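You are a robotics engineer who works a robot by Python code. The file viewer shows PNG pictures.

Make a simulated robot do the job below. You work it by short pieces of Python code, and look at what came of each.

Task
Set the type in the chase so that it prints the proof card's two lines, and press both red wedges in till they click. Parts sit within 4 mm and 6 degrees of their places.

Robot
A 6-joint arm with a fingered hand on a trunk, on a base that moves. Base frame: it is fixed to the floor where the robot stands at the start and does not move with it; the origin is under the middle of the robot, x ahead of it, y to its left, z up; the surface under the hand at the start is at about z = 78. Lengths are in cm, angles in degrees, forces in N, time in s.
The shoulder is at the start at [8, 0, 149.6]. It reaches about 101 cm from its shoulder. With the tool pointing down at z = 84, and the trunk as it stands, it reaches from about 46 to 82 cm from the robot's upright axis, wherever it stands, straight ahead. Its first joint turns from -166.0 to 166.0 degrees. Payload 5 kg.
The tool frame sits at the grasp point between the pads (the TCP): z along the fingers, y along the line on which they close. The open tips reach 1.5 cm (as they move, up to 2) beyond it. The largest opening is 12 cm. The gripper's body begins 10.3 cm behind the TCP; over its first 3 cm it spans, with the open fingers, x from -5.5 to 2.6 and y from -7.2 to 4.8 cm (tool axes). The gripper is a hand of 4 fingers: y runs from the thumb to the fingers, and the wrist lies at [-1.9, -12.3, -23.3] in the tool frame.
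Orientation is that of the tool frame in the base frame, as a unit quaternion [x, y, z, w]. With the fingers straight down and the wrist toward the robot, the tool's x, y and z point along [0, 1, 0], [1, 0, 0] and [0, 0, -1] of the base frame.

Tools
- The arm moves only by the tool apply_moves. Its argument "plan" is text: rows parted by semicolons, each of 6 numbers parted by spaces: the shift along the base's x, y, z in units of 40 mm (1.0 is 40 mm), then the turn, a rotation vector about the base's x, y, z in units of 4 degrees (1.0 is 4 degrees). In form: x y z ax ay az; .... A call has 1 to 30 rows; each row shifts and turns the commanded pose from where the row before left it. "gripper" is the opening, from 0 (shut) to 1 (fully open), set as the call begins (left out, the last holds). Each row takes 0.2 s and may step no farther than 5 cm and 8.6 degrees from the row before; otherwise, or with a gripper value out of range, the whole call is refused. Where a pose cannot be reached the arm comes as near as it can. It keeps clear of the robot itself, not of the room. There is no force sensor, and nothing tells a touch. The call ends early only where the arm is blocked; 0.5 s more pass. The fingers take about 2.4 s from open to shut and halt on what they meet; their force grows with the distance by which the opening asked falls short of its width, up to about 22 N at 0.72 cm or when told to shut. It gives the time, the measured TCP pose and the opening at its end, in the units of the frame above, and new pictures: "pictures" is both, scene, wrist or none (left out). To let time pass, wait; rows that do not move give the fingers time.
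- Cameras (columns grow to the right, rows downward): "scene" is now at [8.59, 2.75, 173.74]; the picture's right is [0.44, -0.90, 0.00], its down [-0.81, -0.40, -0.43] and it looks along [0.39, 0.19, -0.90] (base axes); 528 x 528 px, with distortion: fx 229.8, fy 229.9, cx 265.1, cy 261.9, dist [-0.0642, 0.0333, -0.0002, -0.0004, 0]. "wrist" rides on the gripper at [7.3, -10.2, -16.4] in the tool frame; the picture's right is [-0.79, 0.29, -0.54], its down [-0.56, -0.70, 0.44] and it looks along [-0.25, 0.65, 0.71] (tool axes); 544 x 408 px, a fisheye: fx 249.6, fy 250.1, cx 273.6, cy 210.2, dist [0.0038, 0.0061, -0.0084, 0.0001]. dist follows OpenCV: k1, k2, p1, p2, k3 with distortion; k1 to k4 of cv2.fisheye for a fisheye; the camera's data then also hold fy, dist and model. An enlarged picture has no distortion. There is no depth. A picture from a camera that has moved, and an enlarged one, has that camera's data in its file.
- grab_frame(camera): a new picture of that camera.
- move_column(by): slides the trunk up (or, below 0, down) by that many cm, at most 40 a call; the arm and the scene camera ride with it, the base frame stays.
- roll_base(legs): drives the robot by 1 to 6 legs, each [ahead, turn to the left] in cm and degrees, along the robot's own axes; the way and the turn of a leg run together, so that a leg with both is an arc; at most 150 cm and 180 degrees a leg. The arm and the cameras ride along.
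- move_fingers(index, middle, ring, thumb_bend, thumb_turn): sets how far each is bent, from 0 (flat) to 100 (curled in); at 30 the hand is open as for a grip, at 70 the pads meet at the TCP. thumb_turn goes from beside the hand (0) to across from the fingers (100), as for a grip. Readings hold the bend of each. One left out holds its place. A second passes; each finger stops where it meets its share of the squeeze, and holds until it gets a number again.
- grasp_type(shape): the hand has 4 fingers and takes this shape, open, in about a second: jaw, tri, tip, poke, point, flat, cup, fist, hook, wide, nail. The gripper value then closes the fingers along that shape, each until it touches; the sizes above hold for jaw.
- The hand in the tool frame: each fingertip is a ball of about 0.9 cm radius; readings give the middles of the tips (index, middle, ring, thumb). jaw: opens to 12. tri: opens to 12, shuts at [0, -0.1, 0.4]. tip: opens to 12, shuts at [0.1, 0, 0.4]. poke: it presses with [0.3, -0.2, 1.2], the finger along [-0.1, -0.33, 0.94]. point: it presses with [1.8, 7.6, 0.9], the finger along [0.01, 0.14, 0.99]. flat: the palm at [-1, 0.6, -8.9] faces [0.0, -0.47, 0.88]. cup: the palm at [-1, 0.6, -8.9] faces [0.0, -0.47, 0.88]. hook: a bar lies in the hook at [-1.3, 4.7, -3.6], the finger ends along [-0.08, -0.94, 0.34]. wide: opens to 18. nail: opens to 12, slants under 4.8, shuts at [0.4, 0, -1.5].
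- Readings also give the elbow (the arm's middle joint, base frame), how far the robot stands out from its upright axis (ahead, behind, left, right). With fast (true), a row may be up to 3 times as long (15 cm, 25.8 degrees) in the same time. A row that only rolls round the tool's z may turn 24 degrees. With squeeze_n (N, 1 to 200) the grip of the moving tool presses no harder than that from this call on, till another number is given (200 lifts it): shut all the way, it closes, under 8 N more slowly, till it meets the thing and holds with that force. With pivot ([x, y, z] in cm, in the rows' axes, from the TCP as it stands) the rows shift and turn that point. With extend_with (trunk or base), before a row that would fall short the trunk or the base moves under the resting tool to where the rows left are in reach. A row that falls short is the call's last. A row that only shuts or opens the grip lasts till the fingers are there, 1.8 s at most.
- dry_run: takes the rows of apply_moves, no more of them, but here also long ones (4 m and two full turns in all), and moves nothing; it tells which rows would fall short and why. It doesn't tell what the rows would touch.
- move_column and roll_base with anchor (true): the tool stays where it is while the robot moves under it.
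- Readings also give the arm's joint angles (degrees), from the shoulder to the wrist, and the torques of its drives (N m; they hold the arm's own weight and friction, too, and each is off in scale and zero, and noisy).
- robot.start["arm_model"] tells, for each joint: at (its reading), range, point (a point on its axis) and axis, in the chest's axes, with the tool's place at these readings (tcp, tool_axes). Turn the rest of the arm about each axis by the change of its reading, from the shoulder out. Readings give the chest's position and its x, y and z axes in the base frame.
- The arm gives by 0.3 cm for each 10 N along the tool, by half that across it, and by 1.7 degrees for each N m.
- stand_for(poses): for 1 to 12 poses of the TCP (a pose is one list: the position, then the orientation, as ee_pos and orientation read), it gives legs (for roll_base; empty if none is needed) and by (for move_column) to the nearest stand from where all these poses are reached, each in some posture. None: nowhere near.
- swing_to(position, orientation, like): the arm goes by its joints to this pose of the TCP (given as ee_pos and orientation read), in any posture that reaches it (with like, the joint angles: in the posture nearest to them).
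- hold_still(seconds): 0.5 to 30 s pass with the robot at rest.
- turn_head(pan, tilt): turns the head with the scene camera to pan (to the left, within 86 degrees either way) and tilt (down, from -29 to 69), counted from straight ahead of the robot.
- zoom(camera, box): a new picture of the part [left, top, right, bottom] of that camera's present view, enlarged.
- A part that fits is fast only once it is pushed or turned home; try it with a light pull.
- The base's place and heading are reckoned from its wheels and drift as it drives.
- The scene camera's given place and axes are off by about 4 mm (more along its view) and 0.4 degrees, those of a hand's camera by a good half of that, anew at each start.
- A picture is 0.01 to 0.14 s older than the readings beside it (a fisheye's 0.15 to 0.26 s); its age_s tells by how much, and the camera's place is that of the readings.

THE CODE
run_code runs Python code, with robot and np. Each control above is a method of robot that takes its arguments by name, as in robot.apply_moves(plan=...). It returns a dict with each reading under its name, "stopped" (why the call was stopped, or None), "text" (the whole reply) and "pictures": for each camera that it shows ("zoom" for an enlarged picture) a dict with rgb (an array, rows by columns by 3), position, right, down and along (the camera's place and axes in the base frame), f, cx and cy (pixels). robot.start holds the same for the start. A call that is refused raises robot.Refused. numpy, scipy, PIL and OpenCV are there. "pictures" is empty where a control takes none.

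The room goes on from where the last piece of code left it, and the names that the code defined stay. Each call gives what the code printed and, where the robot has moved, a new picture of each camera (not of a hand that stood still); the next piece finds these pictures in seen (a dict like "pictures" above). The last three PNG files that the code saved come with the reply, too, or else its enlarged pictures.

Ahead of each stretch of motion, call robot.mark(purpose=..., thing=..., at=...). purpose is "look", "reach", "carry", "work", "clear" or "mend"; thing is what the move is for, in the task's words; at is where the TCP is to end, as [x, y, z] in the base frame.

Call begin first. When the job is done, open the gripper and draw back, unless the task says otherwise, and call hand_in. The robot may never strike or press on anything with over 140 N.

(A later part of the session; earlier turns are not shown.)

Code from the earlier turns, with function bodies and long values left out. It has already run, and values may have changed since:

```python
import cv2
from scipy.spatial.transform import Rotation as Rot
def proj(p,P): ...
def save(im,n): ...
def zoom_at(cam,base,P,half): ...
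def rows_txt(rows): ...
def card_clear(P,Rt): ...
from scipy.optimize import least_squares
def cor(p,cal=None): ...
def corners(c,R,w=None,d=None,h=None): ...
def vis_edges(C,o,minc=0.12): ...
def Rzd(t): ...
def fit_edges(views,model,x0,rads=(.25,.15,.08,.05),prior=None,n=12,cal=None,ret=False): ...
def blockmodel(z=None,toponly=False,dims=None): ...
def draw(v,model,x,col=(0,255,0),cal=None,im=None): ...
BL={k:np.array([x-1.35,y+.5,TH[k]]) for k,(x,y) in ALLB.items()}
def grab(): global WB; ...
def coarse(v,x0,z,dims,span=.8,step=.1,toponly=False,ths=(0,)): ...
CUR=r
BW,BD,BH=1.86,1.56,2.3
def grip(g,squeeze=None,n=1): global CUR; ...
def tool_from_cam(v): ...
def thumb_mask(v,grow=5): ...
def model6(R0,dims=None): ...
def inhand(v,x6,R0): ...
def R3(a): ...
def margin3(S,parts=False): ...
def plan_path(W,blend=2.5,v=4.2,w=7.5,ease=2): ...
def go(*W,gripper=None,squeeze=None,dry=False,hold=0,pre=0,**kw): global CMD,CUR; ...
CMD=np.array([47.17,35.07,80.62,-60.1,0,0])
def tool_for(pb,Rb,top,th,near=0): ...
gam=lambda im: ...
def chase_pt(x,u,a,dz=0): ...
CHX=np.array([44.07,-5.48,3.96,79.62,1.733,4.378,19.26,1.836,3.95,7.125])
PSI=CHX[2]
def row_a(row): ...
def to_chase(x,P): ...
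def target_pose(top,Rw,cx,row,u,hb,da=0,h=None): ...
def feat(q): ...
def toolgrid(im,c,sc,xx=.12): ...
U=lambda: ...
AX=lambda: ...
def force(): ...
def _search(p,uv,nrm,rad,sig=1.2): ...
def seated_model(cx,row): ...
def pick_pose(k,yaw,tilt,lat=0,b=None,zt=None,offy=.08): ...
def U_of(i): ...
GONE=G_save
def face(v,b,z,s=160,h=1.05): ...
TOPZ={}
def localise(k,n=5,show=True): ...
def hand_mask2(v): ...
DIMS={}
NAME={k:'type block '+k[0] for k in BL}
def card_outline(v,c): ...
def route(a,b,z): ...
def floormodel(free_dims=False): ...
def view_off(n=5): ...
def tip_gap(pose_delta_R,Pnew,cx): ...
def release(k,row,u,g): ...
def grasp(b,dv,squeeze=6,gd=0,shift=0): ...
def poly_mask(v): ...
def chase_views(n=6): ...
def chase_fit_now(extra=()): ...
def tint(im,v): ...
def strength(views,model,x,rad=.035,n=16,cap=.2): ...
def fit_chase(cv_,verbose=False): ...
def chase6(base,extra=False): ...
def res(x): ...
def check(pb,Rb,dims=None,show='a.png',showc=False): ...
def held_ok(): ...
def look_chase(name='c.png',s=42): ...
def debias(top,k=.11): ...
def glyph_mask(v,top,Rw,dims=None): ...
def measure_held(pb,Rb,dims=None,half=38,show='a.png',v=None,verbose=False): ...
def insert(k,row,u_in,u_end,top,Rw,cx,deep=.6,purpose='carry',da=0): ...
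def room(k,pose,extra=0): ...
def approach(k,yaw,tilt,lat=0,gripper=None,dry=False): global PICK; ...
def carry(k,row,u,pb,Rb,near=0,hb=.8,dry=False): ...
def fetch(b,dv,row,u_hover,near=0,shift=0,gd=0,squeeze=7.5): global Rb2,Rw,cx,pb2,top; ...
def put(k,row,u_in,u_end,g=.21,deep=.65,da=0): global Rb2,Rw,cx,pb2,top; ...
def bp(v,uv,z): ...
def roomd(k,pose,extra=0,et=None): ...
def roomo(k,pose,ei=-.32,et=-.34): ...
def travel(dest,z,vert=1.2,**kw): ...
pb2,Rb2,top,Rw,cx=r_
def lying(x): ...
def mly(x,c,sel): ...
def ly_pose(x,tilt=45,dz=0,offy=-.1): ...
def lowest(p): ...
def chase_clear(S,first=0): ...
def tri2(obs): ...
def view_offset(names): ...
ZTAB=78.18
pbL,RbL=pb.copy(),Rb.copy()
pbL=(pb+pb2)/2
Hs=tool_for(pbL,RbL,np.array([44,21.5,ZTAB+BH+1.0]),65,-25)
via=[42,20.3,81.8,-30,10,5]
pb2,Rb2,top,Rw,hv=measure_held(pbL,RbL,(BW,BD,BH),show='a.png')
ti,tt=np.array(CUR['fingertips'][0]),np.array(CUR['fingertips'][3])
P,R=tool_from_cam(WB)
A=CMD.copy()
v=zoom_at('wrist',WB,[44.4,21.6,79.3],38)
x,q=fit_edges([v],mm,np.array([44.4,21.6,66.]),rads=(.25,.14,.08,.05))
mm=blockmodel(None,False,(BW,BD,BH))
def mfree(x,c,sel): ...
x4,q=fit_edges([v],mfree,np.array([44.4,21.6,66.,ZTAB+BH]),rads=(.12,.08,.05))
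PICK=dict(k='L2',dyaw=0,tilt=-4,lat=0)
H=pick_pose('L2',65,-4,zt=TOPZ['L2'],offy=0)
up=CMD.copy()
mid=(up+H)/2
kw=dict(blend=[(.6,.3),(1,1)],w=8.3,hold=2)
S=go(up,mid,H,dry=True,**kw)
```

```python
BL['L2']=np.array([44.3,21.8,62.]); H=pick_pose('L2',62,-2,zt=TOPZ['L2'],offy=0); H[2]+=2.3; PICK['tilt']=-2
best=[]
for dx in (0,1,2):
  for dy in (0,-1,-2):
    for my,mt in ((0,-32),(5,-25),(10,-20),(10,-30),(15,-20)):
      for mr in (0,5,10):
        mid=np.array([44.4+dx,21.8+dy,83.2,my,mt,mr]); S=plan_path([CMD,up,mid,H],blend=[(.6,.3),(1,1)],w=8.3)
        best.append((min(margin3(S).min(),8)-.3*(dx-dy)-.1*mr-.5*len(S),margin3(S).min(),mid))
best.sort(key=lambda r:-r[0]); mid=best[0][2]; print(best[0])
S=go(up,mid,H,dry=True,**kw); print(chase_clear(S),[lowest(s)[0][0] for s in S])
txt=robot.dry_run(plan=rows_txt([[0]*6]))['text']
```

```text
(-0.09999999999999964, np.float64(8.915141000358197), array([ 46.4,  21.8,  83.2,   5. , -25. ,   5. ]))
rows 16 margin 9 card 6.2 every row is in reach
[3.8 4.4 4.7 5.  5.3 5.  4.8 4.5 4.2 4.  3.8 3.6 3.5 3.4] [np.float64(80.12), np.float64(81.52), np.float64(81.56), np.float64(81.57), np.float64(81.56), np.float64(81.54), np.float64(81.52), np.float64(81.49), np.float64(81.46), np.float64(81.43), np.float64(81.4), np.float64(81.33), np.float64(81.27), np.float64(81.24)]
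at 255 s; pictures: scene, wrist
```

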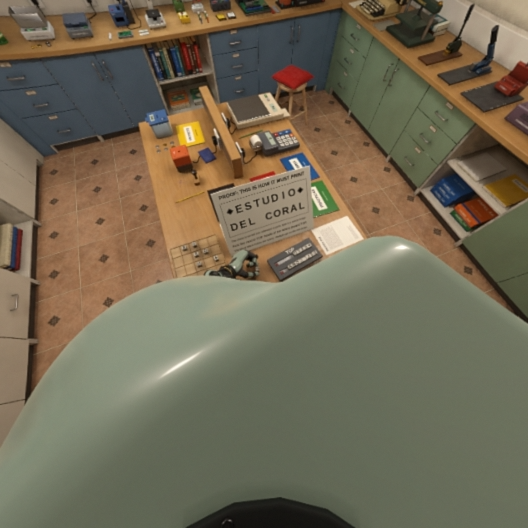

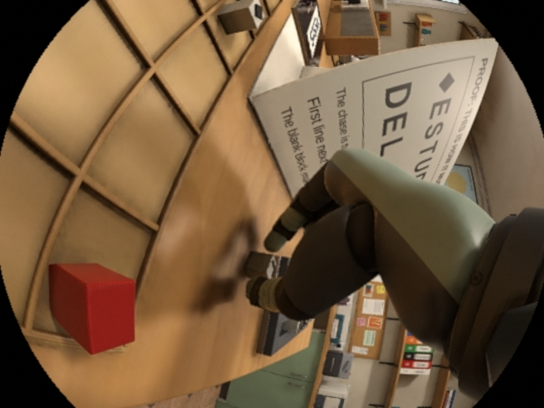

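```python
robot.mark(purpose='mend',thing=NAME['L2'],at=H[:3].tolist())
go(up,mid,H,gripper=.21,**kw); grab(); P,R=tool_from_cam(WB)
vh=zoom_at('wrist',WB,[44.3,21.8,79.5],35); vh['_mask']=hand_mask2(vh)
try:
    cx_,q,cv_=chase_fit_now([]); print('chase off',np.round(cx_[:4]-CHX[:4],2),q)
except Exception as e: print(e)
print('tool-cmd',np.round(P-CMD[:3],2))
zt=TOPZ['L2']+(P[2]-CMD[2])+.04
x=coarse(vh,BL['L2'],zt,None,span=.4,step=.08,ths=(-4,0,4)); mm=blockmodel(zt,False,None); x,q=fit_edges([vh],mm,x,rads=(.14,.08,.05)); print(x,q)
x4,q=fit_edges([vh],mfree,np.r_[x,zt],rads=(.08,.05)); print('free',x4,q)
x5,q=fit_edges([v,vh],mfree,np.r_[x,zt],rads=(.2,.12,.08,.05)); print('both',x5,q)
save(gam(draw(vh,mm,x)),'a.png')
```

```text
t 258.1 rows 16 margin 9 card 6.2 at [44.69 21.71 82.8  62.09 -2.11 -0.05] err [ 0.28 -0.03 -0.04  0.09 -0.11 -0.05] w 2.59 tips [0.04, 2.23, 0.54] [-0.02, -2.23, 0.26] 
chase off [-0.26 -0.07 -0.02  0.  ] (np.float64(0.8910891089108911), 202)
tool-cmd [ 0.13 -0.04  0.01]
[44.11489981 21.41276461 65.12593597] (np.float64(0.890625), 64)
free [44.36007894 21.53632516 65.20944667 79.92106281] (np.float64(0.8589743589743589), 78)
both [44.11116233 21.4089187  65.13437518 80.45240088] (np.float64(0.7727272727272727), 110)
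at 258 s; pictures: scene, wrist, a.png
```

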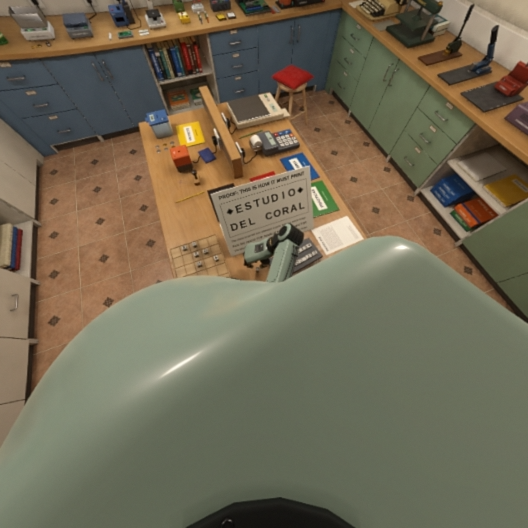

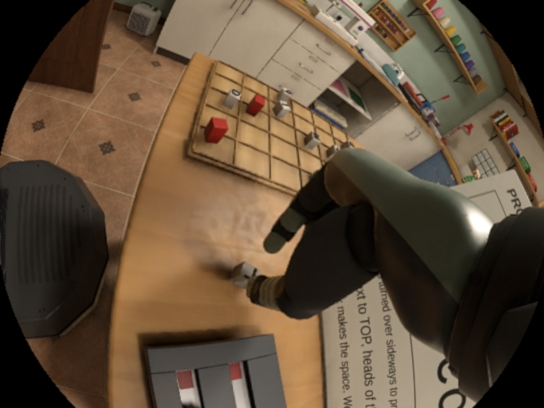

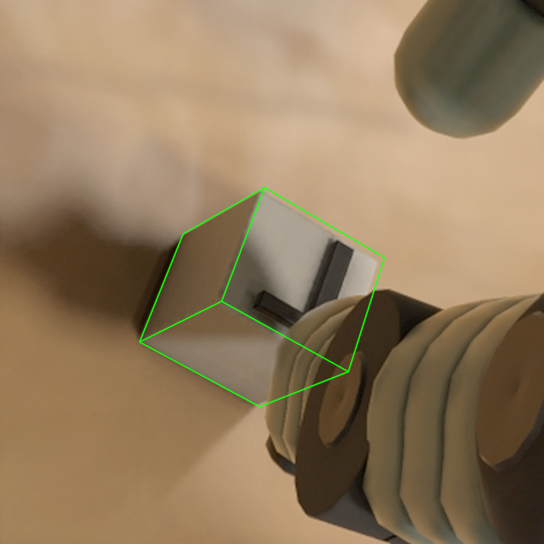

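```python
def fetch(b,dv,row,u_hover,near=0,shift=0,gd=0,squeeze=7.5):
    global pb2,Rb2,top,Rw,cx
    k=PICK['k']; pb,Rb=grasp(b,dv,squeeze,gd,shift); held_ok()
    grab(); pb2,Rb2,top,Rw,hv=measure_held(pb+[.06,0,-.1],Rb,DIMS.get(k),show='p.png')
    assert np.degrees(Rot.from_matrix(Rb2@Rb.T).magnitude())<14
    assert pb2[2]<.14,'shallow pinch'
    carry(k,row,u_hover,pb2,Rb2,near,hb=.9); held_ok()
    pb2,Rb2,top,Rw,cx=check(pb2,Rb2,DIMS.get(k),showc=abs(near)>45)
fetch(np.array([44.11,21.41,65.1]),np.array([.13,-.04,0.]),1,14.28+1.87+.45)
```

```text
t 259.1 rows 3 margin 17 card 8.4 at [44.38 21.45 80.48 65.04 -2.09 -0.11] err [ 0.29  0.05 -0.06 -0.06 -0.09 -0.11] w 2.59 tips [0.04, 2.23, 0.54] [-0.02, -2.23, 0.26] 
t 260.6 at [44.38 21.45 80.48 65.04 -2.09 -0.11] w 1.55 tips [0.19, 1.5, 0.5] [-0.04, -1.54, 0.31] 
held: in tool [ 0.07 -0.    0.18] change [-0.11  0.02  0.13] [-0.9 -0.5 -1.1] q 0.94/120 s 51 off 0.02 | top [44.31 21.45 80.28] up [-0.9 -0.7] th 66.3
Traceback (most recent call last):
  File "code152", line 9, in <module>
    fetch(np.array([44.11,21.41,65.1]),np.array([.13,-.04,0.]),1,14.28+1.87+.45)
    ~~~~~^^^^^^^^^^^^^^^^^^^^^^^^^^^^^^^^^^^^^^^^^^^^^^^^^^^^^^^^^^^^^^^^^^^^^^^
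  File "code152", line 6, in fetch
    assert pb2[2]<.14,'shallow pinch'
           ^^^^^^^^^^
AssertionError: shallow pinch
at 261 s; pictures: scene, wrist, p.png
```

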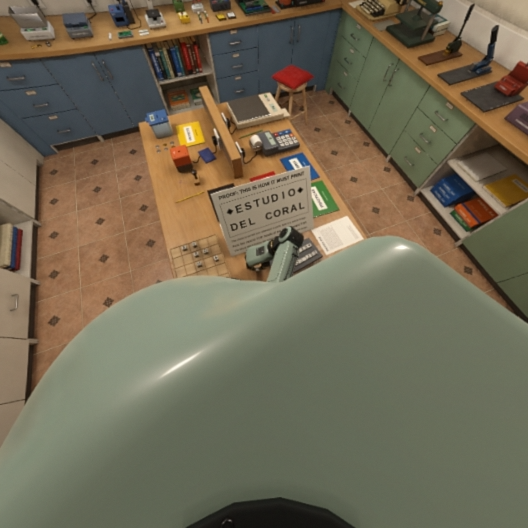

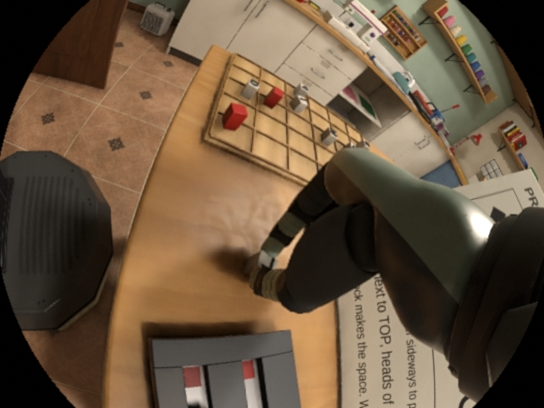

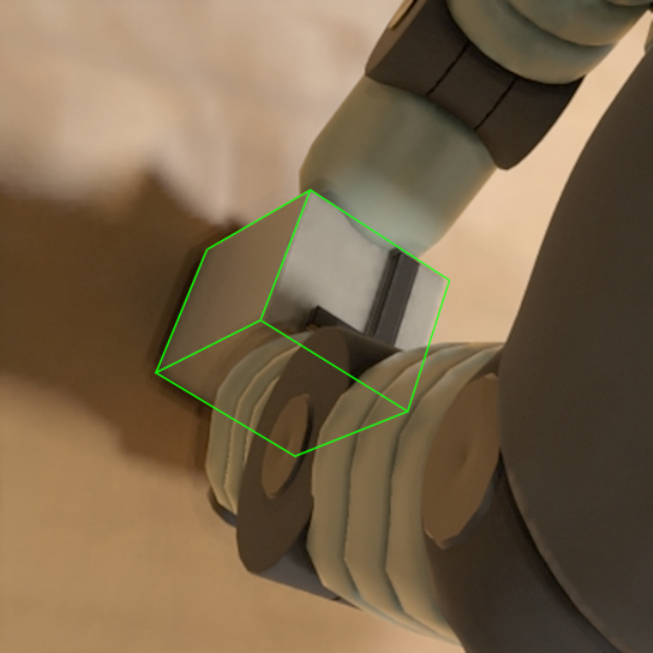

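```python
A=CMD.copy(); A[2]-=.25; A[:3]+=-.08*R3(CMD[3:])[0][:,0]
robot.mark(purpose='mend',thing=NAME['L2'],at=A[:3].tolist())
grip(.175); go(A,v=.5,ease=0); grip(0,7.5); held_ok(); grab()
ti,tt=CUR['fingertips'][0],CUR['fingertips'][3]
pb=pb2+[.08,0,-.25]; pb[1]=(ti[1]+tt[1])/2; Rb=Rb2
pb2,Rb2,top,Rw,hv=measure_held(pb,Rb,None,show='p.png'); print(force())
```

```text
t 261.9 at [44.39 21.44 80.51 65.04 -2.09 -0.11] w 1.99 tips [0.07, 1.89, 0.53] [-0.02, -1.84, 0.33] 
t 262.5 rows 1 margin 19 card 8.2 at [44.5  21.53 80.22 65.04 -2.09 -0.11] err [ 0.34  0.16 -0.07 -0.06 -0.09 -0.11] w 2.29 tips [0.15, 2.01, 0.48] [-0.02, -2.0, 0.29] 
t 263.8 at [44.49 21.52 80.25 65.04 -2.09 -0.11] w 1.29 tips [0.21, 1.44, 0.52] [-0.03, -1.7, 0.31] 
held: in tool [ 0.04 -0.11  0.15] change [-0.11  0.02  0.23] [-1.6 -0.  -2. ] q 0.96/131 s 57 off 0.03 | top [44.26 21.57 80.04] up [-1.6 -2.2] th 68.3
[ 0.3 -5.7]
at 264 s; pictures: scene, wrist, p.png
```

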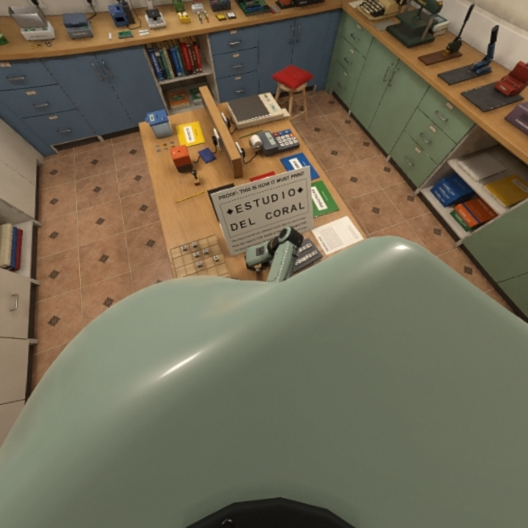

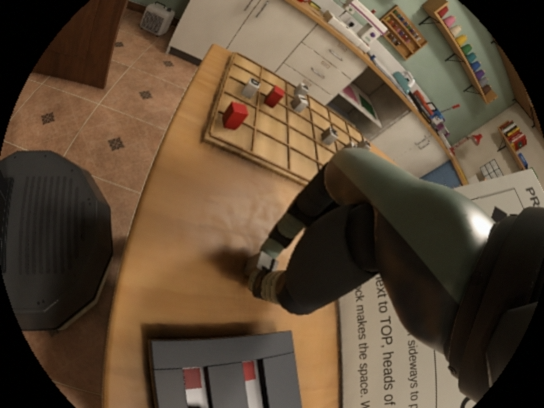

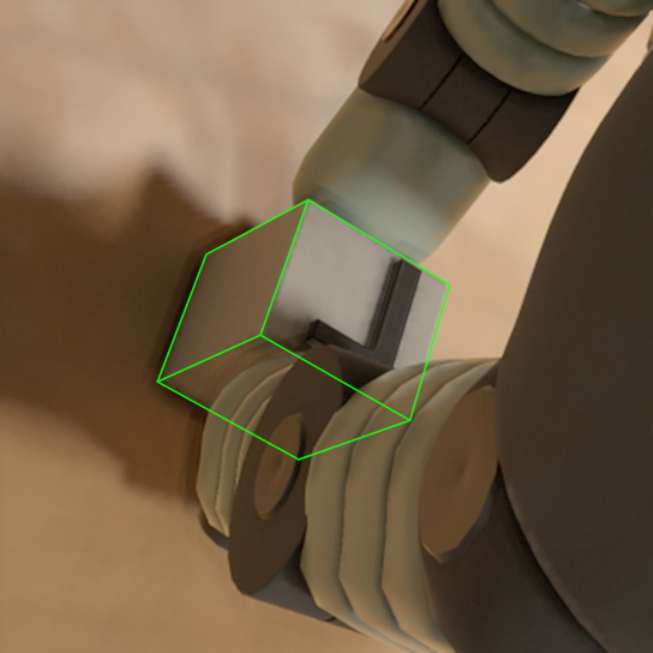

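```python
pb2=pb2+[.05,-.03,-.1]
H=tool_for(pb2,Rb2,chase_pt(CHX,14.28+1.87+.45,row_a(1)-.15,.9+BH),PSI,0); print(np.round(H,2))
up=CMD.copy(); up[2]=83.7; ov=H.copy(); ov[2]=83.9; ov[:3]+=[0,.3,0]
kw=dict(blend=[(1.5,2),(2,.7)],w=8.3,hold=2)
S=go(up,ov,H,dry=True,**kw); print(chase_clear(S),np.round(S[:,:3].T,1))
robot.mark(purpose='carry',thing=NAME['L2'],at=H[:3].tolist())
go(up,ov,H,**kw); held_ok()
pb2,Rb2,top,Rw,cx=check(pb2,Rb2)
```

```text
[38.49 10.68 83.08  1.03 -1.52  2.49]
rows 13 margin 16 card 8.9 every row is in reach
[2.4 3.1 2.7 2.4 1.7 1.2 0.9 0.9 0.9 0.7 0.1] [[44.2 43.8 43.1 42.5 41.8 41.2 40.5 39.9 39.2 38.7 38.5]
 [21.4 20.7 19.5 18.3 17.1 15.9 14.7 13.5 12.3 11.2 10.7]
 [81.6 83.5 83.7 83.8 83.8 83.8 83.8 83.9 83.9 83.7 83.1]]
t 266.7 rows 13 margin 16 card 8.9 at [38.72 10.67 83.06  1.17 -1.52  2.37] err [ 0.23 -0.01 -0.02  0.14  0.01 -0.12] w 1.27 tips [0.21, 1.44, 0.52] [-0.03, -1.7, 0.31] 
held: in tool [ 0.08 -0.11  0.12] change [-0.01  0.03  0.07] [ 1.6 -0.5  1. ] q 0.99/117 s 60 off 0.02 | top [38.6  10.85 82.96] up [1.4 0.4] th 3.2
chase [-0.25  0.03 -0.16  0.07] q 0.96/204 foot u 16.58 a 0.25 z 0.76 a range -0.55 1.05 tool z-cmd -0.07
at 267 s; pictures: scene, wrist, a.png
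```

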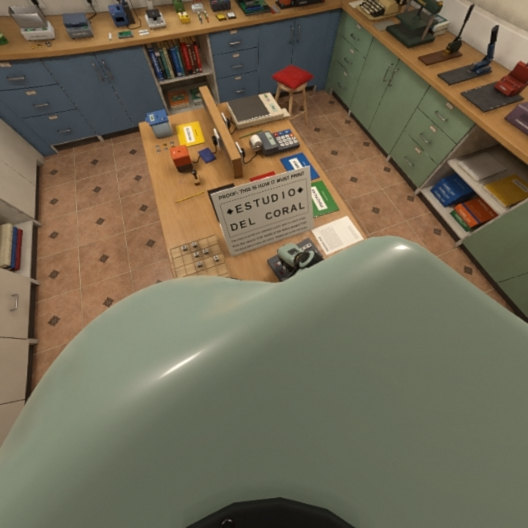

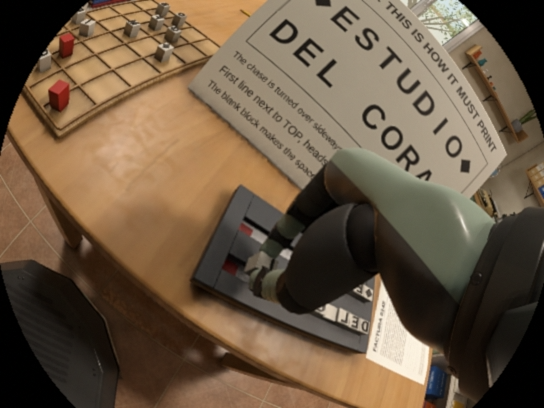

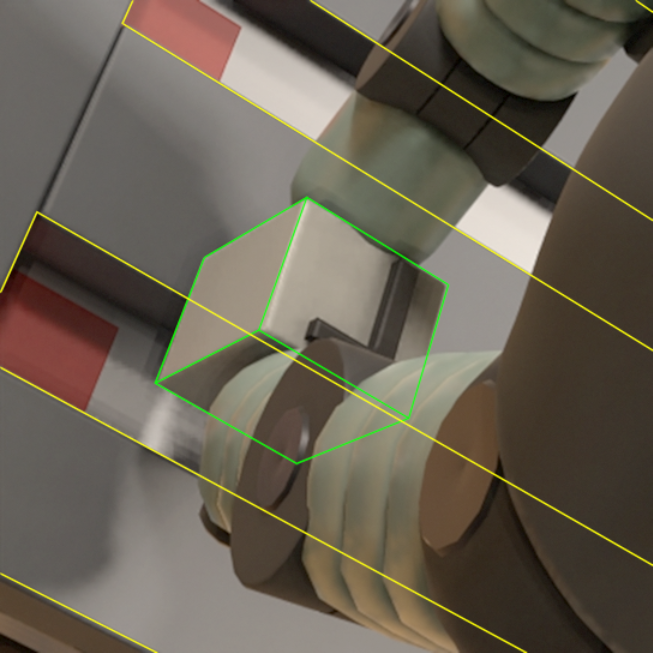

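```python
put('L2',1,14.28+1.87+.3,U_of(8),g=.19,da=-.01,deep=.55)
for t in (10,5,0,-5,-10): print(t,roomo('D2',pick_pose('D2',79.2,t),ei=.0,et=.0)); approach('D2',79.2,t,dry=True)
```

```text
depth 0.55 tip gap 0.25
t 268.0 rows 6 margin 30 card 11.8 at [38.46 10.17 81.71  1.63 -0.96  0.99] err [ 0.21 -0.04 -0.06 -0.12  0.14 -0.12] w 1.27 tips [0.21, 1.44, 0.52] [-0.03, -1.7, 0.31] 
force [ 0.  -3.6]
held: in tool [ 0.09 -0.13  0.08] change [ 0.01 -0.01 -0.04] [-0.1  0.4  0.3] q 0.97/112 s 53 off 0.01 | top [38.44 10.35 81.6 ] up [-0.1 -0.4] th 3.5
chase [-0.06 -0.02 -0.02 -0.03] q 0.99/147 foot u 16.20 a -0.03 z -0.51 a range -0.82 0.77 tool z-cmd -0.07
foot if unmoved [16.17 -4.41 -0.55] turn 0.6
t 269.5 at [38.45 10.16 81.72  1.63 -0.96  0.99] w 2.22 tips [0.1, 2.02, 0.51] [0.01, -2.21, 0.34] 
10 (1.59, 'W1', 1)
rows 14 margin 15 card 12.3 every row is in reach
5 (1.69, 'W1', 1)
rows 14 margin 18 card 12.3 every row is in reach
0 (1.73, 'W1', 0)
rows 14 margin 21 card 12.3 every row is in reach
-5 (1.73, 'W1', 0)
rows 14 margin 20 card 12.3 every row is in reach
-10 (1.74, 'W1', 0)
rows 14 margin 15 card 12.3 every row is in reach
at 270 s; pictures: scene, wrist, a.png
```

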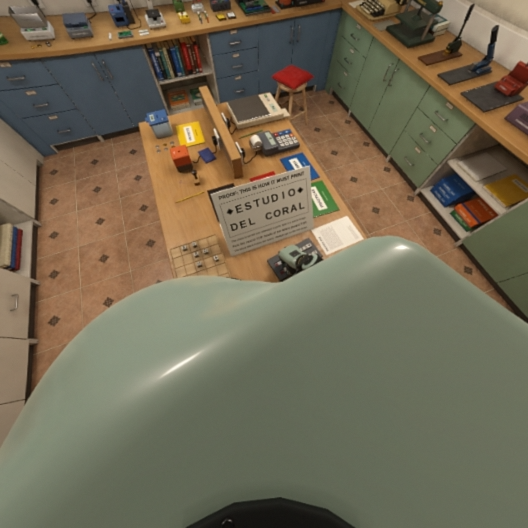

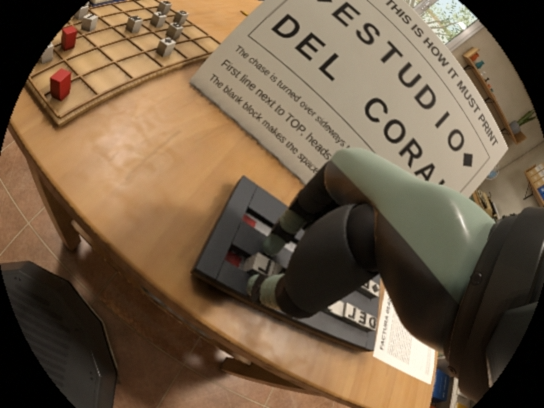

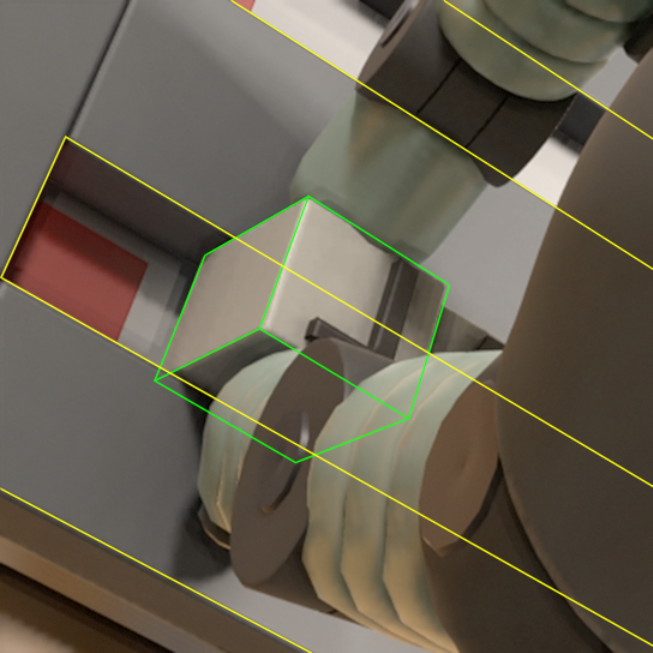

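```python
for t in (10,5,0,-5,-10):
    p=np.r_[chase_pt(CHX,13.4,0,1.8),-86,t,0]; print(t,np.round(margin3(p[None])),np.round(card_clear(p[None,:3],R3(p[None,3:])),1),chase_clear(p,first=2)); 
# normal pinch alternative
for t in (0,-10,-20,10): 
    p=pick_pose('D2',169.2,t); print('normal',t,np.round(margin3(p[None])),roomo('D2',p))
```

```text
10 [30.] [8.9] [-1.]
5 [34.] [8.9] [-1.]
0 [39.] [8.9] [-1.]
-5 [41.] [8.8] [-1.]
-10 [37.] [8.4] [-1.]
normal 0 [-5.] (-0.87, 'W1', 8)
normal -10 [-4.] (-0.87, 'W1', 8)
normal -20 [-4.] (-0.82, 'W1', 8)
normal 10 [-5.] (-0.89, 'W1', 8)
at 270 s; pictures: none, as the robot has not moved
```

```python
approach('D2',79.2,0,gripper=.225)
b,dv,q=localise('D2'); look_chase()
```

```text
t 272.5 rows 14 margin 21 card 12.3 at [43.42 45.55 83.03 79.56  0.1   0.12] err [ 0.26  0.19 -0.2   0.36  0.1   0.12] w 2.59 tips [0.11, 2.35, 0.46] [0.0, -2.41, 0.3] 
view off [-0.01  0.07  0.02  0.1 ] q 0.77/279 ['D2', 'P', 'M', 'F', 'B'] | D2 [ 43.02  45.38 169.43] moved [-0.    0.    0.23] q 0.81/84 | tool-cmd [ 0.12  0.1  -0.27] 0.2
at 273 s; pictures: scene, wrist, p.png, c.png
```

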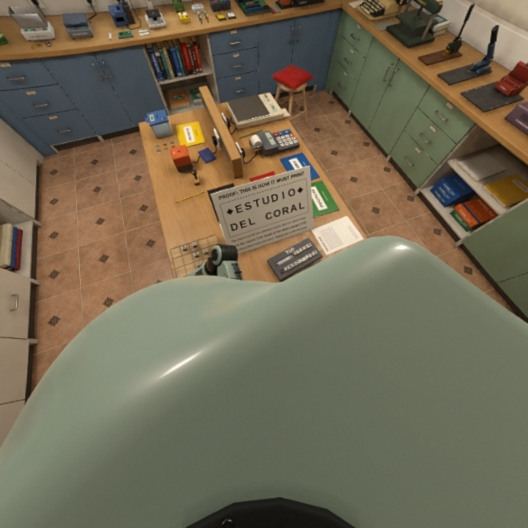

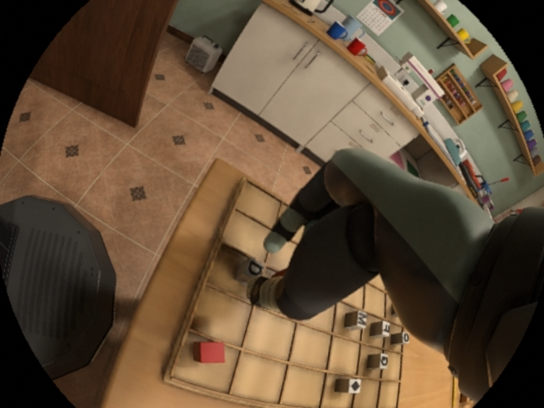

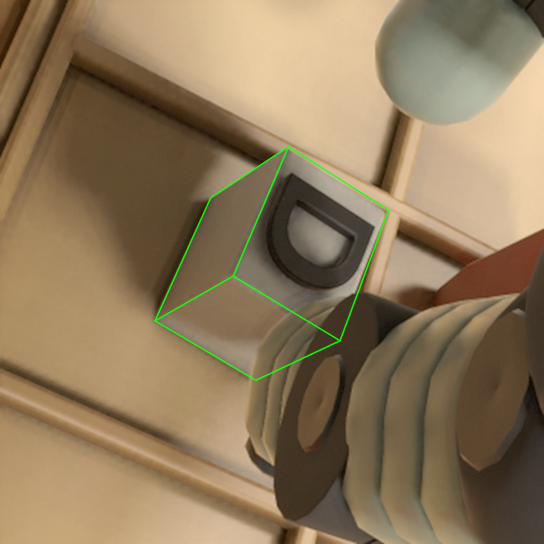

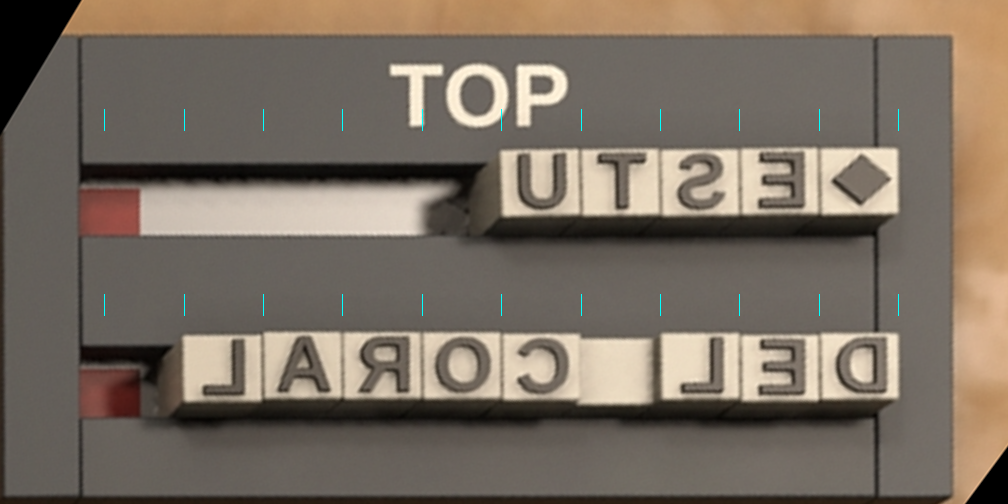

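```python
dv[2]=-.13
fetch(b,dv,0,8.63+4.75,near=-86)
```

```text
t 273.4 rows 3 margin 23 card 17.4 at [43.4  45.38 80.97 79.56  0.23  0.02] err [ 0.35  0.09 -0.16  0.13  0.23  0.02] w 2.59 tips [0.11, 2.35, 0.46] [0.0, -2.41, 0.3] 
t 274.7 at [43.4  45.38 80.99 79.45  0.11  0.01] w 1.31 tips [0.27, 1.41, 0.54] [0.0, -1.73, 0.29] 
held: in tool [ 0.28 -0.17  0.1 ] change [ 0.08 -0.01  0.09] [-1.8 -1.2 -2.6] q 0.98/125 s 53 off -0.00 | top [42.97 45.13 80.98] up [-1.2 -1.6] th 172.0
t 280.1 rows 25 margin 9 card 10.0 at [ 42.96   7.71  83.02 -88.19   1.18   1.93] err [ 0.35  0.02 -0.1   0.31  0.03  0.08] w 1.22 tips [0.27, 1.41, 0.54] [0.0, -1.73, 0.29] 
held: in tool [ 0.24 -0.17  0.16] change [-0.04  0.    0.06] [0.6 4.5 0. ] q 0.95/116 s 46 off 0.00 | top [43.17  7.82 82.96] up [-4.6 -0.7] th 4.2
chase [-0.05 -0.14  0.02  0.16] q 0.92/262 foot u 13.45 a 0.30 z 0.67 a range -0.49 1.08 tool z-cmd -0.17
at 280 s; pictures: scene, wrist, p.png, a.png, b.png
```

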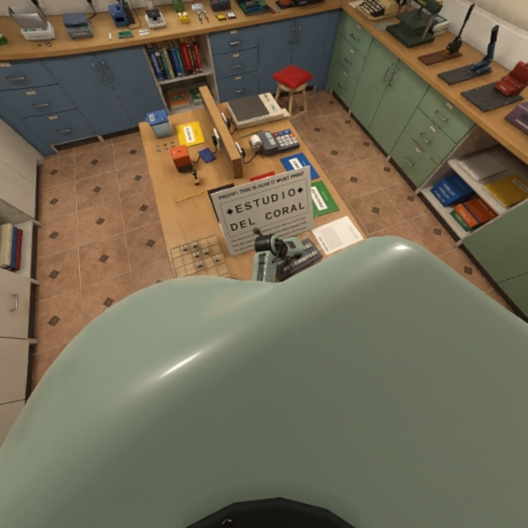

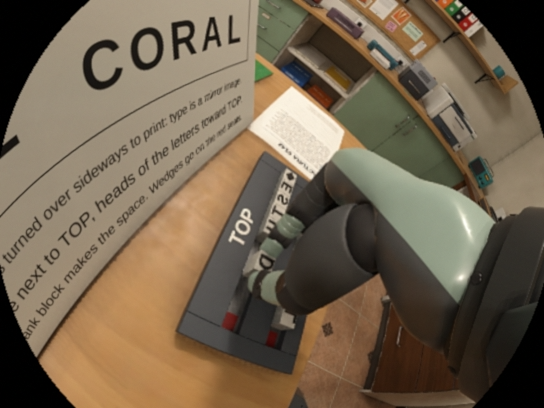

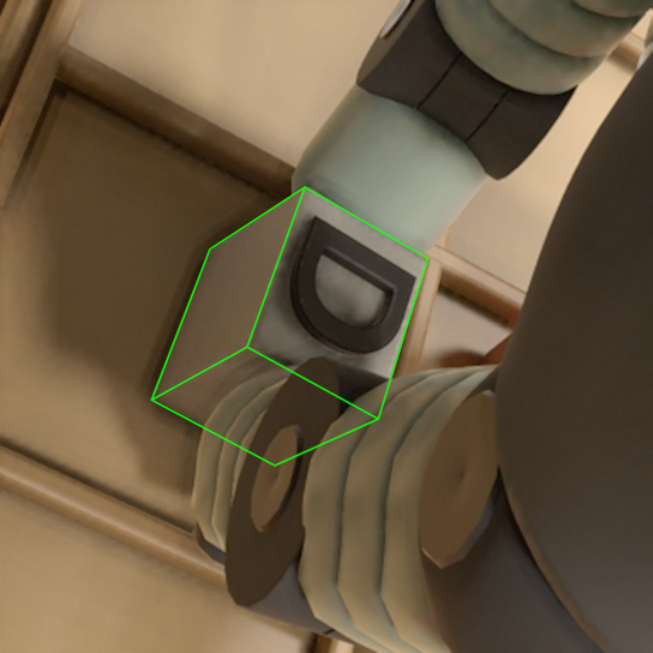

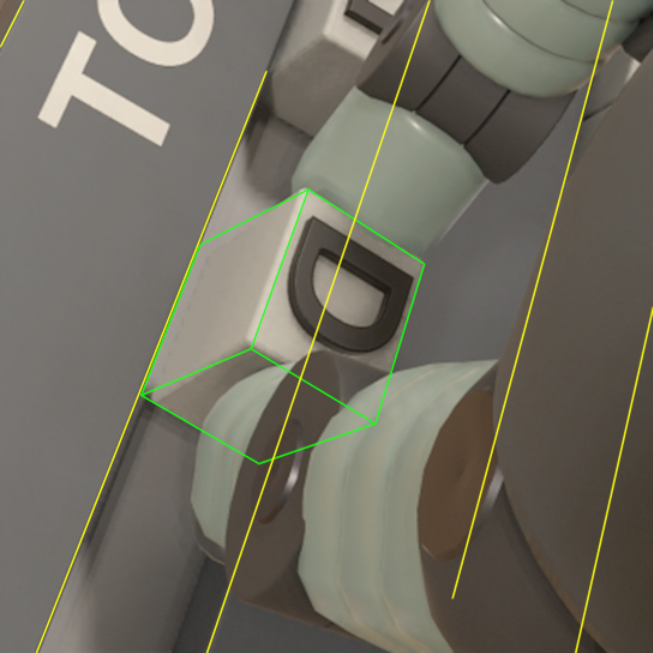

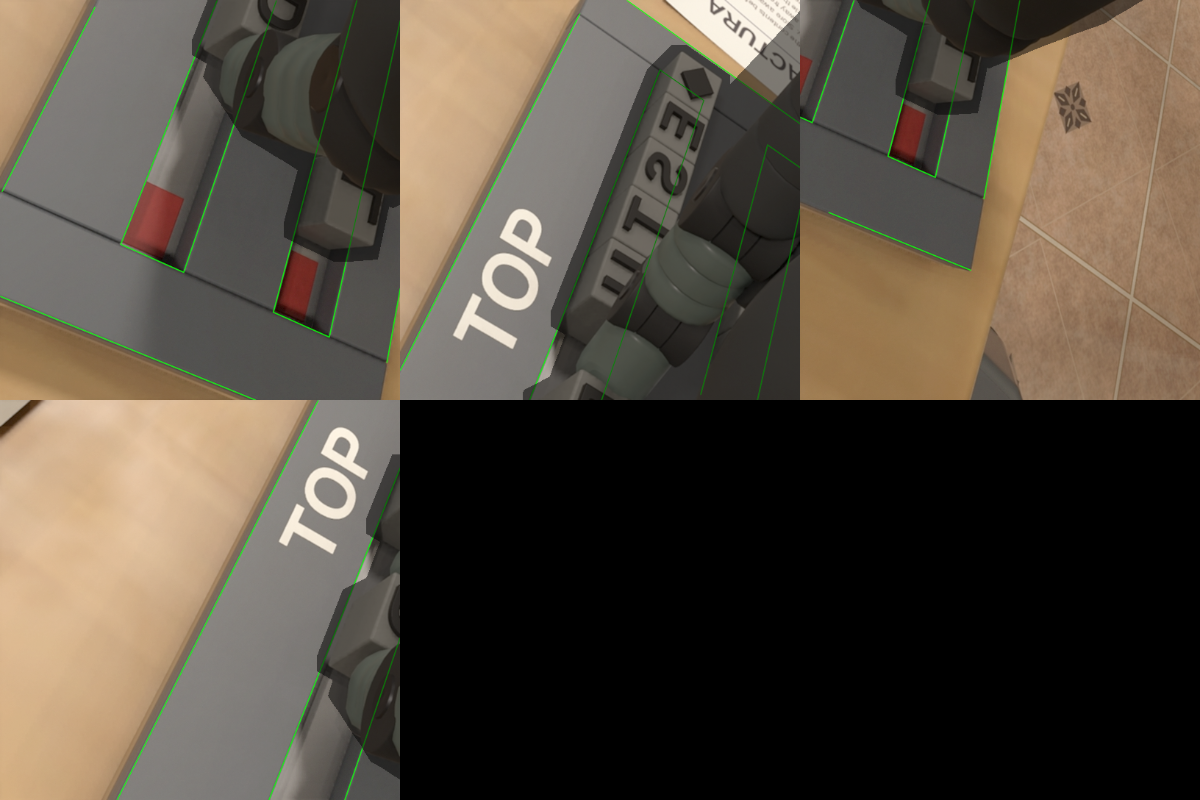

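```python
P,R=tool_from_cam(WB); vz=zoom_at('wrist',WB,P+R@[0,0,.9],38)
im=vz['rgb'][130:400,80:350].astype(float); lo,hi=np.percentile(im,(2,98)); im=np.clip((im-lo)/(hi-lo),0,1)*255
save(cv2.resize(im.astype(np.uint8),None,fx=3,fy=3,interpolation=cv2.INTER_CUBIC),'b.png')
Rb_g=Rot.from_rotvec(np.radians([-.6,-4.5,0])).as_matrix()@Rb2
r_=measure_held(pb2+[.04,0,-.06],Rb_g,None,show='a.png',v=vz,verbose=True)
```

```text
[ 0.02 -0.01  0.05] [ 1.8 -0.6  0.4] 41.1
[0.01 0.01 0.1 ] [6.5 2.1 0.7] 35.5
[ 0.01 -0.    0.06] [ 1.2 -0.7  0.3] 40.1
[0.01 0.01 0.1 ] [6.5 2.1 0.7] 35.6
[ 0.03 -0.02  0.06] [-0.5  2.4 -0.5] 42.7
[ 0.01 -0.    0.06] [ 1.2 -0.7  0.3] 40.1
[ 0.01 -0.    0.06] [ 1.2 -0.7  0.3] 40.1
[ 0.01 -0.    0.06] [ 1.2 -0.7  0.3] 40.1
[0.01 0.01 0.1 ] [6.5 2.1 0.7] 35.6
[ 0.03 -0.02  0.06] [-0.5  2.4 -0.4] 42.7
[ 0.    0.03 -0.01] [9.6 3.5 0.8] 29.3
[ 0.01 -0.    0.06] [ 1.2 -0.7  0.3] 40.1
[-0.06  0.02  0.07] [1.  1.5 0.8] 34.3
[0.01 0.01 0.1 ] [6.5 2.1 0.7] 35.5
[0.01 0.01 0.1 ] [6.5 2.1 0.7] 35.5
[-0.02  0.    0.05] [ 2.2 -0.4 -3.4] 17.7
[ 0.03 -0.02  0.06] [-0.5  2.4 -0.4] 42.7
[-0.04  0.    0.06] [0.7 4.5 0.1] 45.5
[-0.02 -0.    0.19] [-1.8  2.6 -0.5] 41.1
[ 0.03 -0.02  0.06] [-0.5  2.4 -0.4] 42.7
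[0.01 0.02 0.09] [7.  2.3 0.6] 33.3
[ 0.01 -0.    0.06] [ 1.2 -0.7  0.4] 40.1
[ 0.02 -0.01  0.05] [ 1.6 -0.7  0.4] 41.1
[ 0.01 -0.    0.06] [ 1.2 -0.7  0.3] 40.1
[ 0.01 -0.    0.06] [ 1.2 -0.7  0.4] 40.1
[-0.04 -0.    0.11] [ -0.3 -10.4   0.4] 13.5
[-0.04  0.    0.06] [0.6 4.5 0. ] 45.7
[-0.04 -0.   -0.09] [0.3 6.3 0.3] 24.8
[ 0.03 -0.02  0.06] [-0.5  2.4 -0.4] 42.3
[ 0.06 -0.    0.1 ] [ 0.3  9.  -0.1] 27.2
[ 0.03 -0.02  0.06] [-0.5  2.4 -0.5] 42.8
[-0.    0.04  0.03] [ 7.4 -7.8  2.7] 7.6
[ 0.03  0.02 -0.05] [ 2.9 -9.8  1.7] 13.0
[-0.07 -0.    0.2 ] [-3.2 -6.8 -0.7] 12.4
[ 0.01 -0.    0.06] [ 1.2 -0.7  0.4] 40.1
[ 0.02  0.11 -0.05] [ 15.6 -13.2   5.5] -6.0
held: in tool [ 0.24 -0.17  0.16] change [-0.04  0.    0.06] [0.6 4.5 0. ] q 0.96/115 s 46 off 0.00 | top [43.17  7.82 82.96] up [-4.6 -0.7] th 4.2
at 280 s; pictures: b.png, a.png
```

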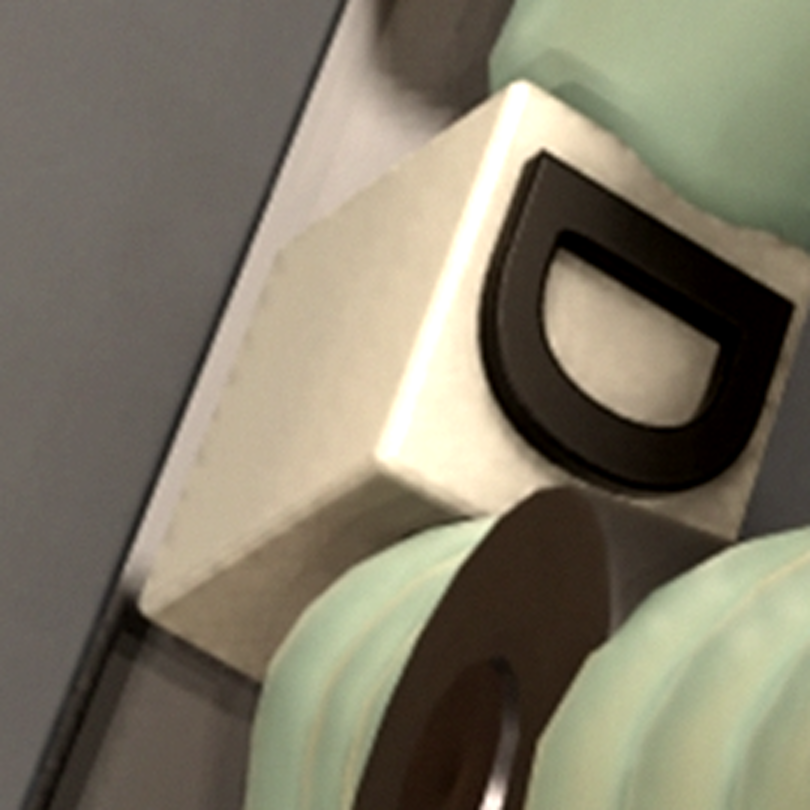

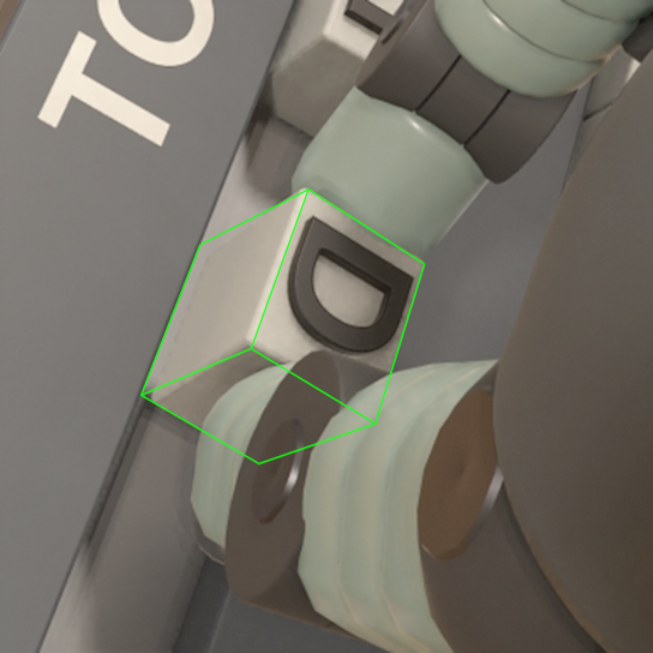

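```python
P,R=tool_from_cam(vz); R0=R@Rb_g; x0=np.r_[P+R@(pb2+[.04,0,-.02]),0,0,0]; m=model6(R0,None)
obs=np.array([(172.7,213.3),(125.0,332.7),(252.7,155.5),(206,284)]); uv=proj(cor(vz),corners(x0[:3],R0)); idx=[int(np.linalg.norm(uv-o,axis=1).argmin()) for o in obs]; print(idx,np.round(uv[idx]))
ti,tt=np.array(CUR['fingertips'][0]),np.array(CUR['fingertips'][3]); midp=P+R@((ti+tt)/2)
def RW(x): return Rot.from_rotvec(np.radians(x[3:6])).as_matrix()@R0
f=lambda x:np.r_[(proj(cor(vz),corners(x[:3],RW(x))[idx])-obs).ravel(),((x[:3]-midp)@RW(x)[:,1])*100,x[3:]*.15]
xs=least_squares(f,x0).x; print(np.round(f(xs),1))
vz['_mask']=thumb_mask(vz)|glyph_mask(vz,xs[:3],RW(xs))
prior=lambda x:np.r_[np.full(40,((x[:3]-midp)@RW(x)[:,1])*.12),(x[3:6]-xs[3:6])*.004]
xe,q=fit_edges([vz],m,xs,rads=(.04,.03),n=16,prior=prior)
for x in (xs,xe):
    pb_,Rb_=inhand(vz,x,R0); F=to_chase(cx,corners(x[:3],RW(x))[4:]); print(np.round(pb_,2),'up',np.round(np.degrees(RW(x)[:2,2]),1),'th %.1f'%np.degrees(np.arctan2(RW(x)[1,0],RW(x)[0,0])),np.round(F.mean(0),2))
save(cv2.resize(gam(draw(vz,m,xe)),None,fx=1.4,fy=1.4),'a.png')
```

```text
[5, 4, 1, 0] [[173. 208.]
 [125. 334.]
 [252. 157.]
 [204. 290.]]
[ 0.5 -1.3 -1.   2.3  1.  -0.7 -0.5  0.  -0.4  0.3  0.1 -0.2]
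[ 0.29 -0.16  0.1 ] up [ 0.3 -2.2] th 3.0 [13.5   0.17  0.73]
[ 0.3  -0.2   0.12] up [ 0.6 -1.5] th 3.9 [13.52  0.17  0.71]
at 280 s; pictures: a.png
```

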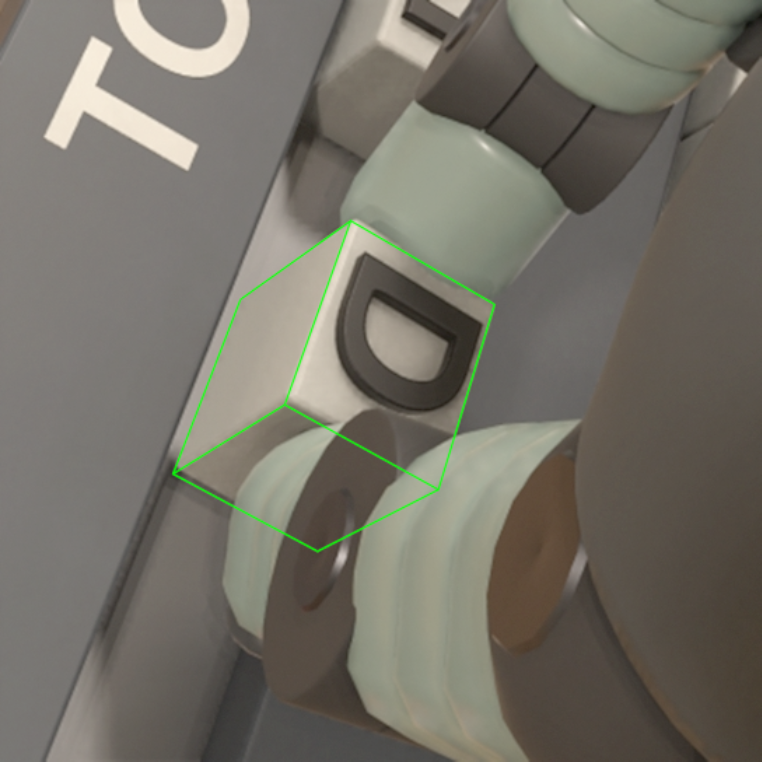

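```python
pb2,Rb2=inhand(vz,xe,R0); top=xe[:3]; Rw=RW(xe)
put('D2',0,13.45,13.45,g=.21,da=-.03,deep=.55)
for t in (10,0,-10): print(t,roomo('I',pick_pose('I',17.4,t),ei=-.1,et=-.1)); approach('I',17.4,t,dry=True)
```

```text
depth 0.55 tip gap 0.23
t 281.3 rows 6 margin 37 card 9.7 at [ 42.68   7.85  82.06 -87.82   1.83  -0.03] err [ 0.31  0.22  0.2   0.34  0.12 -0.32] w 1.24 tips [0.27, 1.41, 0.54] [0.07, -1.78, 0.27] 
force [ 3.8 -0.7]
held: in tool [ 0.26 -0.18 -0.08] change [-0.04  0.02 -0.2 ] [-0.4  8.5  2.8] q 0.98/128 s 49 off -0.01 | top [43.01  7.79 82.08] up [-8.5  0.5] th 1.6
chase [ 0.03 -0.13  0.09 -0.02] q 0.97/262 foot u 13.37 a 0.22 z -0.01 a range -0.60 1.04 tool z-cmd 0.15
foot if unmoved [13.42 -0.06 -0.23] turn 9.0
Traceback (most recent call last):
  File "code161", line 2, in <module>
    put('D2',0,13.45,13.45,g=.21,da=-.03,deep=.55)
    ~~~^^^^^^^^^^^^^^^^^^^^^^^^^^^^^^^^^^^^^^^^^^^
  File "code101", line 6, in put
    assert F[:,2].max()<-.2 and force()[0]<3 and ch<4.5 and pb2[2]-pb0[2]>-.16,'not in'
           ^^^^^^^^^^^^^^^^^^^^^^^^^^^^^^^^^^^^^^^^^^^^^^^^^^^^^^^^^^^^^^^^^^^
AssertionError: not in
at 281 s; pictures: scene, wrist, a.png
```

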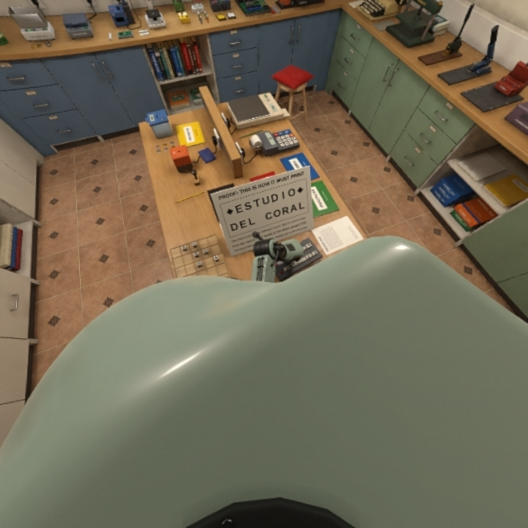

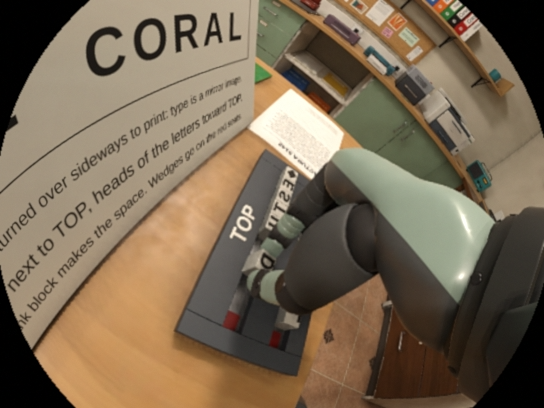

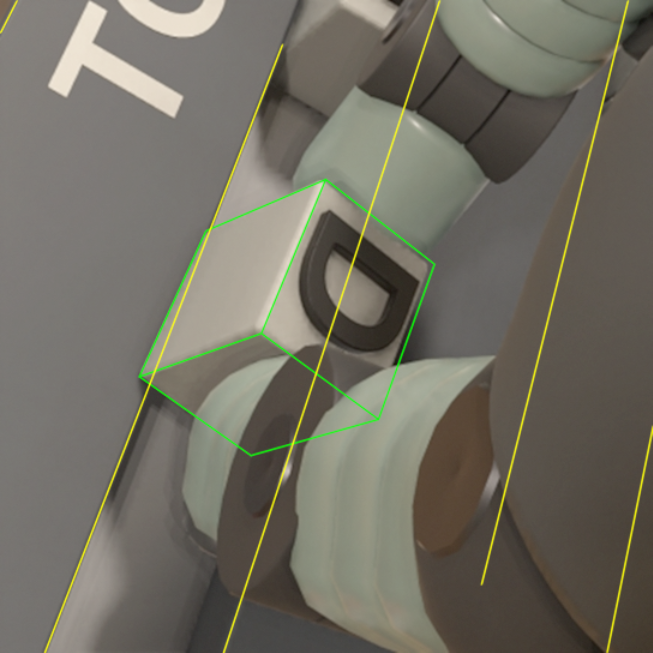

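```python
A=CMD.copy(); A[2]+=.75
T=target_pose(top,Rw,cx,0,13.45,.33+.2,da=-.08)   # +.2: the arm is now held up by the contact
print(np.round(T,2),np.round(A,2))
B=T.copy(); B[2]=max(T[2]+.2,A[2])
robot.mark(purpose='mend',thing=NAME['D2'],at=T[:3].tolist())
go(A,B,T,v=.5,w=4,ease=0,blend=.15,hold=2); print(force())
pb2,Rb2,top,Rw,cx=check(pb2,Rb2)
P,R=tool_from_cam(WB); vz=zoom_at('wrist',WB,P+R@[0,0,.9],38)
im=vz['rgb'][130:400,80:350].astype(float); lo,hi=np.percentile(im,(2,98)); im=np.clip((im-lo)/(hi-lo),0,1)*255
save(cv2.resize(im.astype(np.uint8),None,fx=3,fy=3,interpolation=cv2.INTER_CUBIC),'b.png')
```

```text
[ 42.4    7.66  82.46 -85.46  -6.77   1.05] [ 42.37   7.63  82.61 -88.16   1.71   0.29]
t 282.6 rows 6 margin 37 card 9.7 at [ 42.6    7.78  82.4  -85.47  -6.61   0.95] err [ 0.2   0.12 -0.06 -0.01  0.15 -0.1 ] w 1.28 tips [0.27, 1.41, 0.54] [0.07, -1.78, 0.27] 
[ 0.5 -3.4]
held: in tool [ 0.29 -0.19  0.01] change [ 0.03 -0.01  0.09] [ 0.6 -3.7 -1.9] q 0.93/132 s 46 off 0.00 | top [42.87  7.86 82.38] up [ 3.8 -0.5] th 5.7
chase [-0.15 -0.09 -0.02  0.07] q 0.87/212 foot u 13.48 a -0.23 z 0.19 a range -1.04 0.58 tool z-cmd -0.10
at 283 s; pictures: scene, wrist, a.png, b.png
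```

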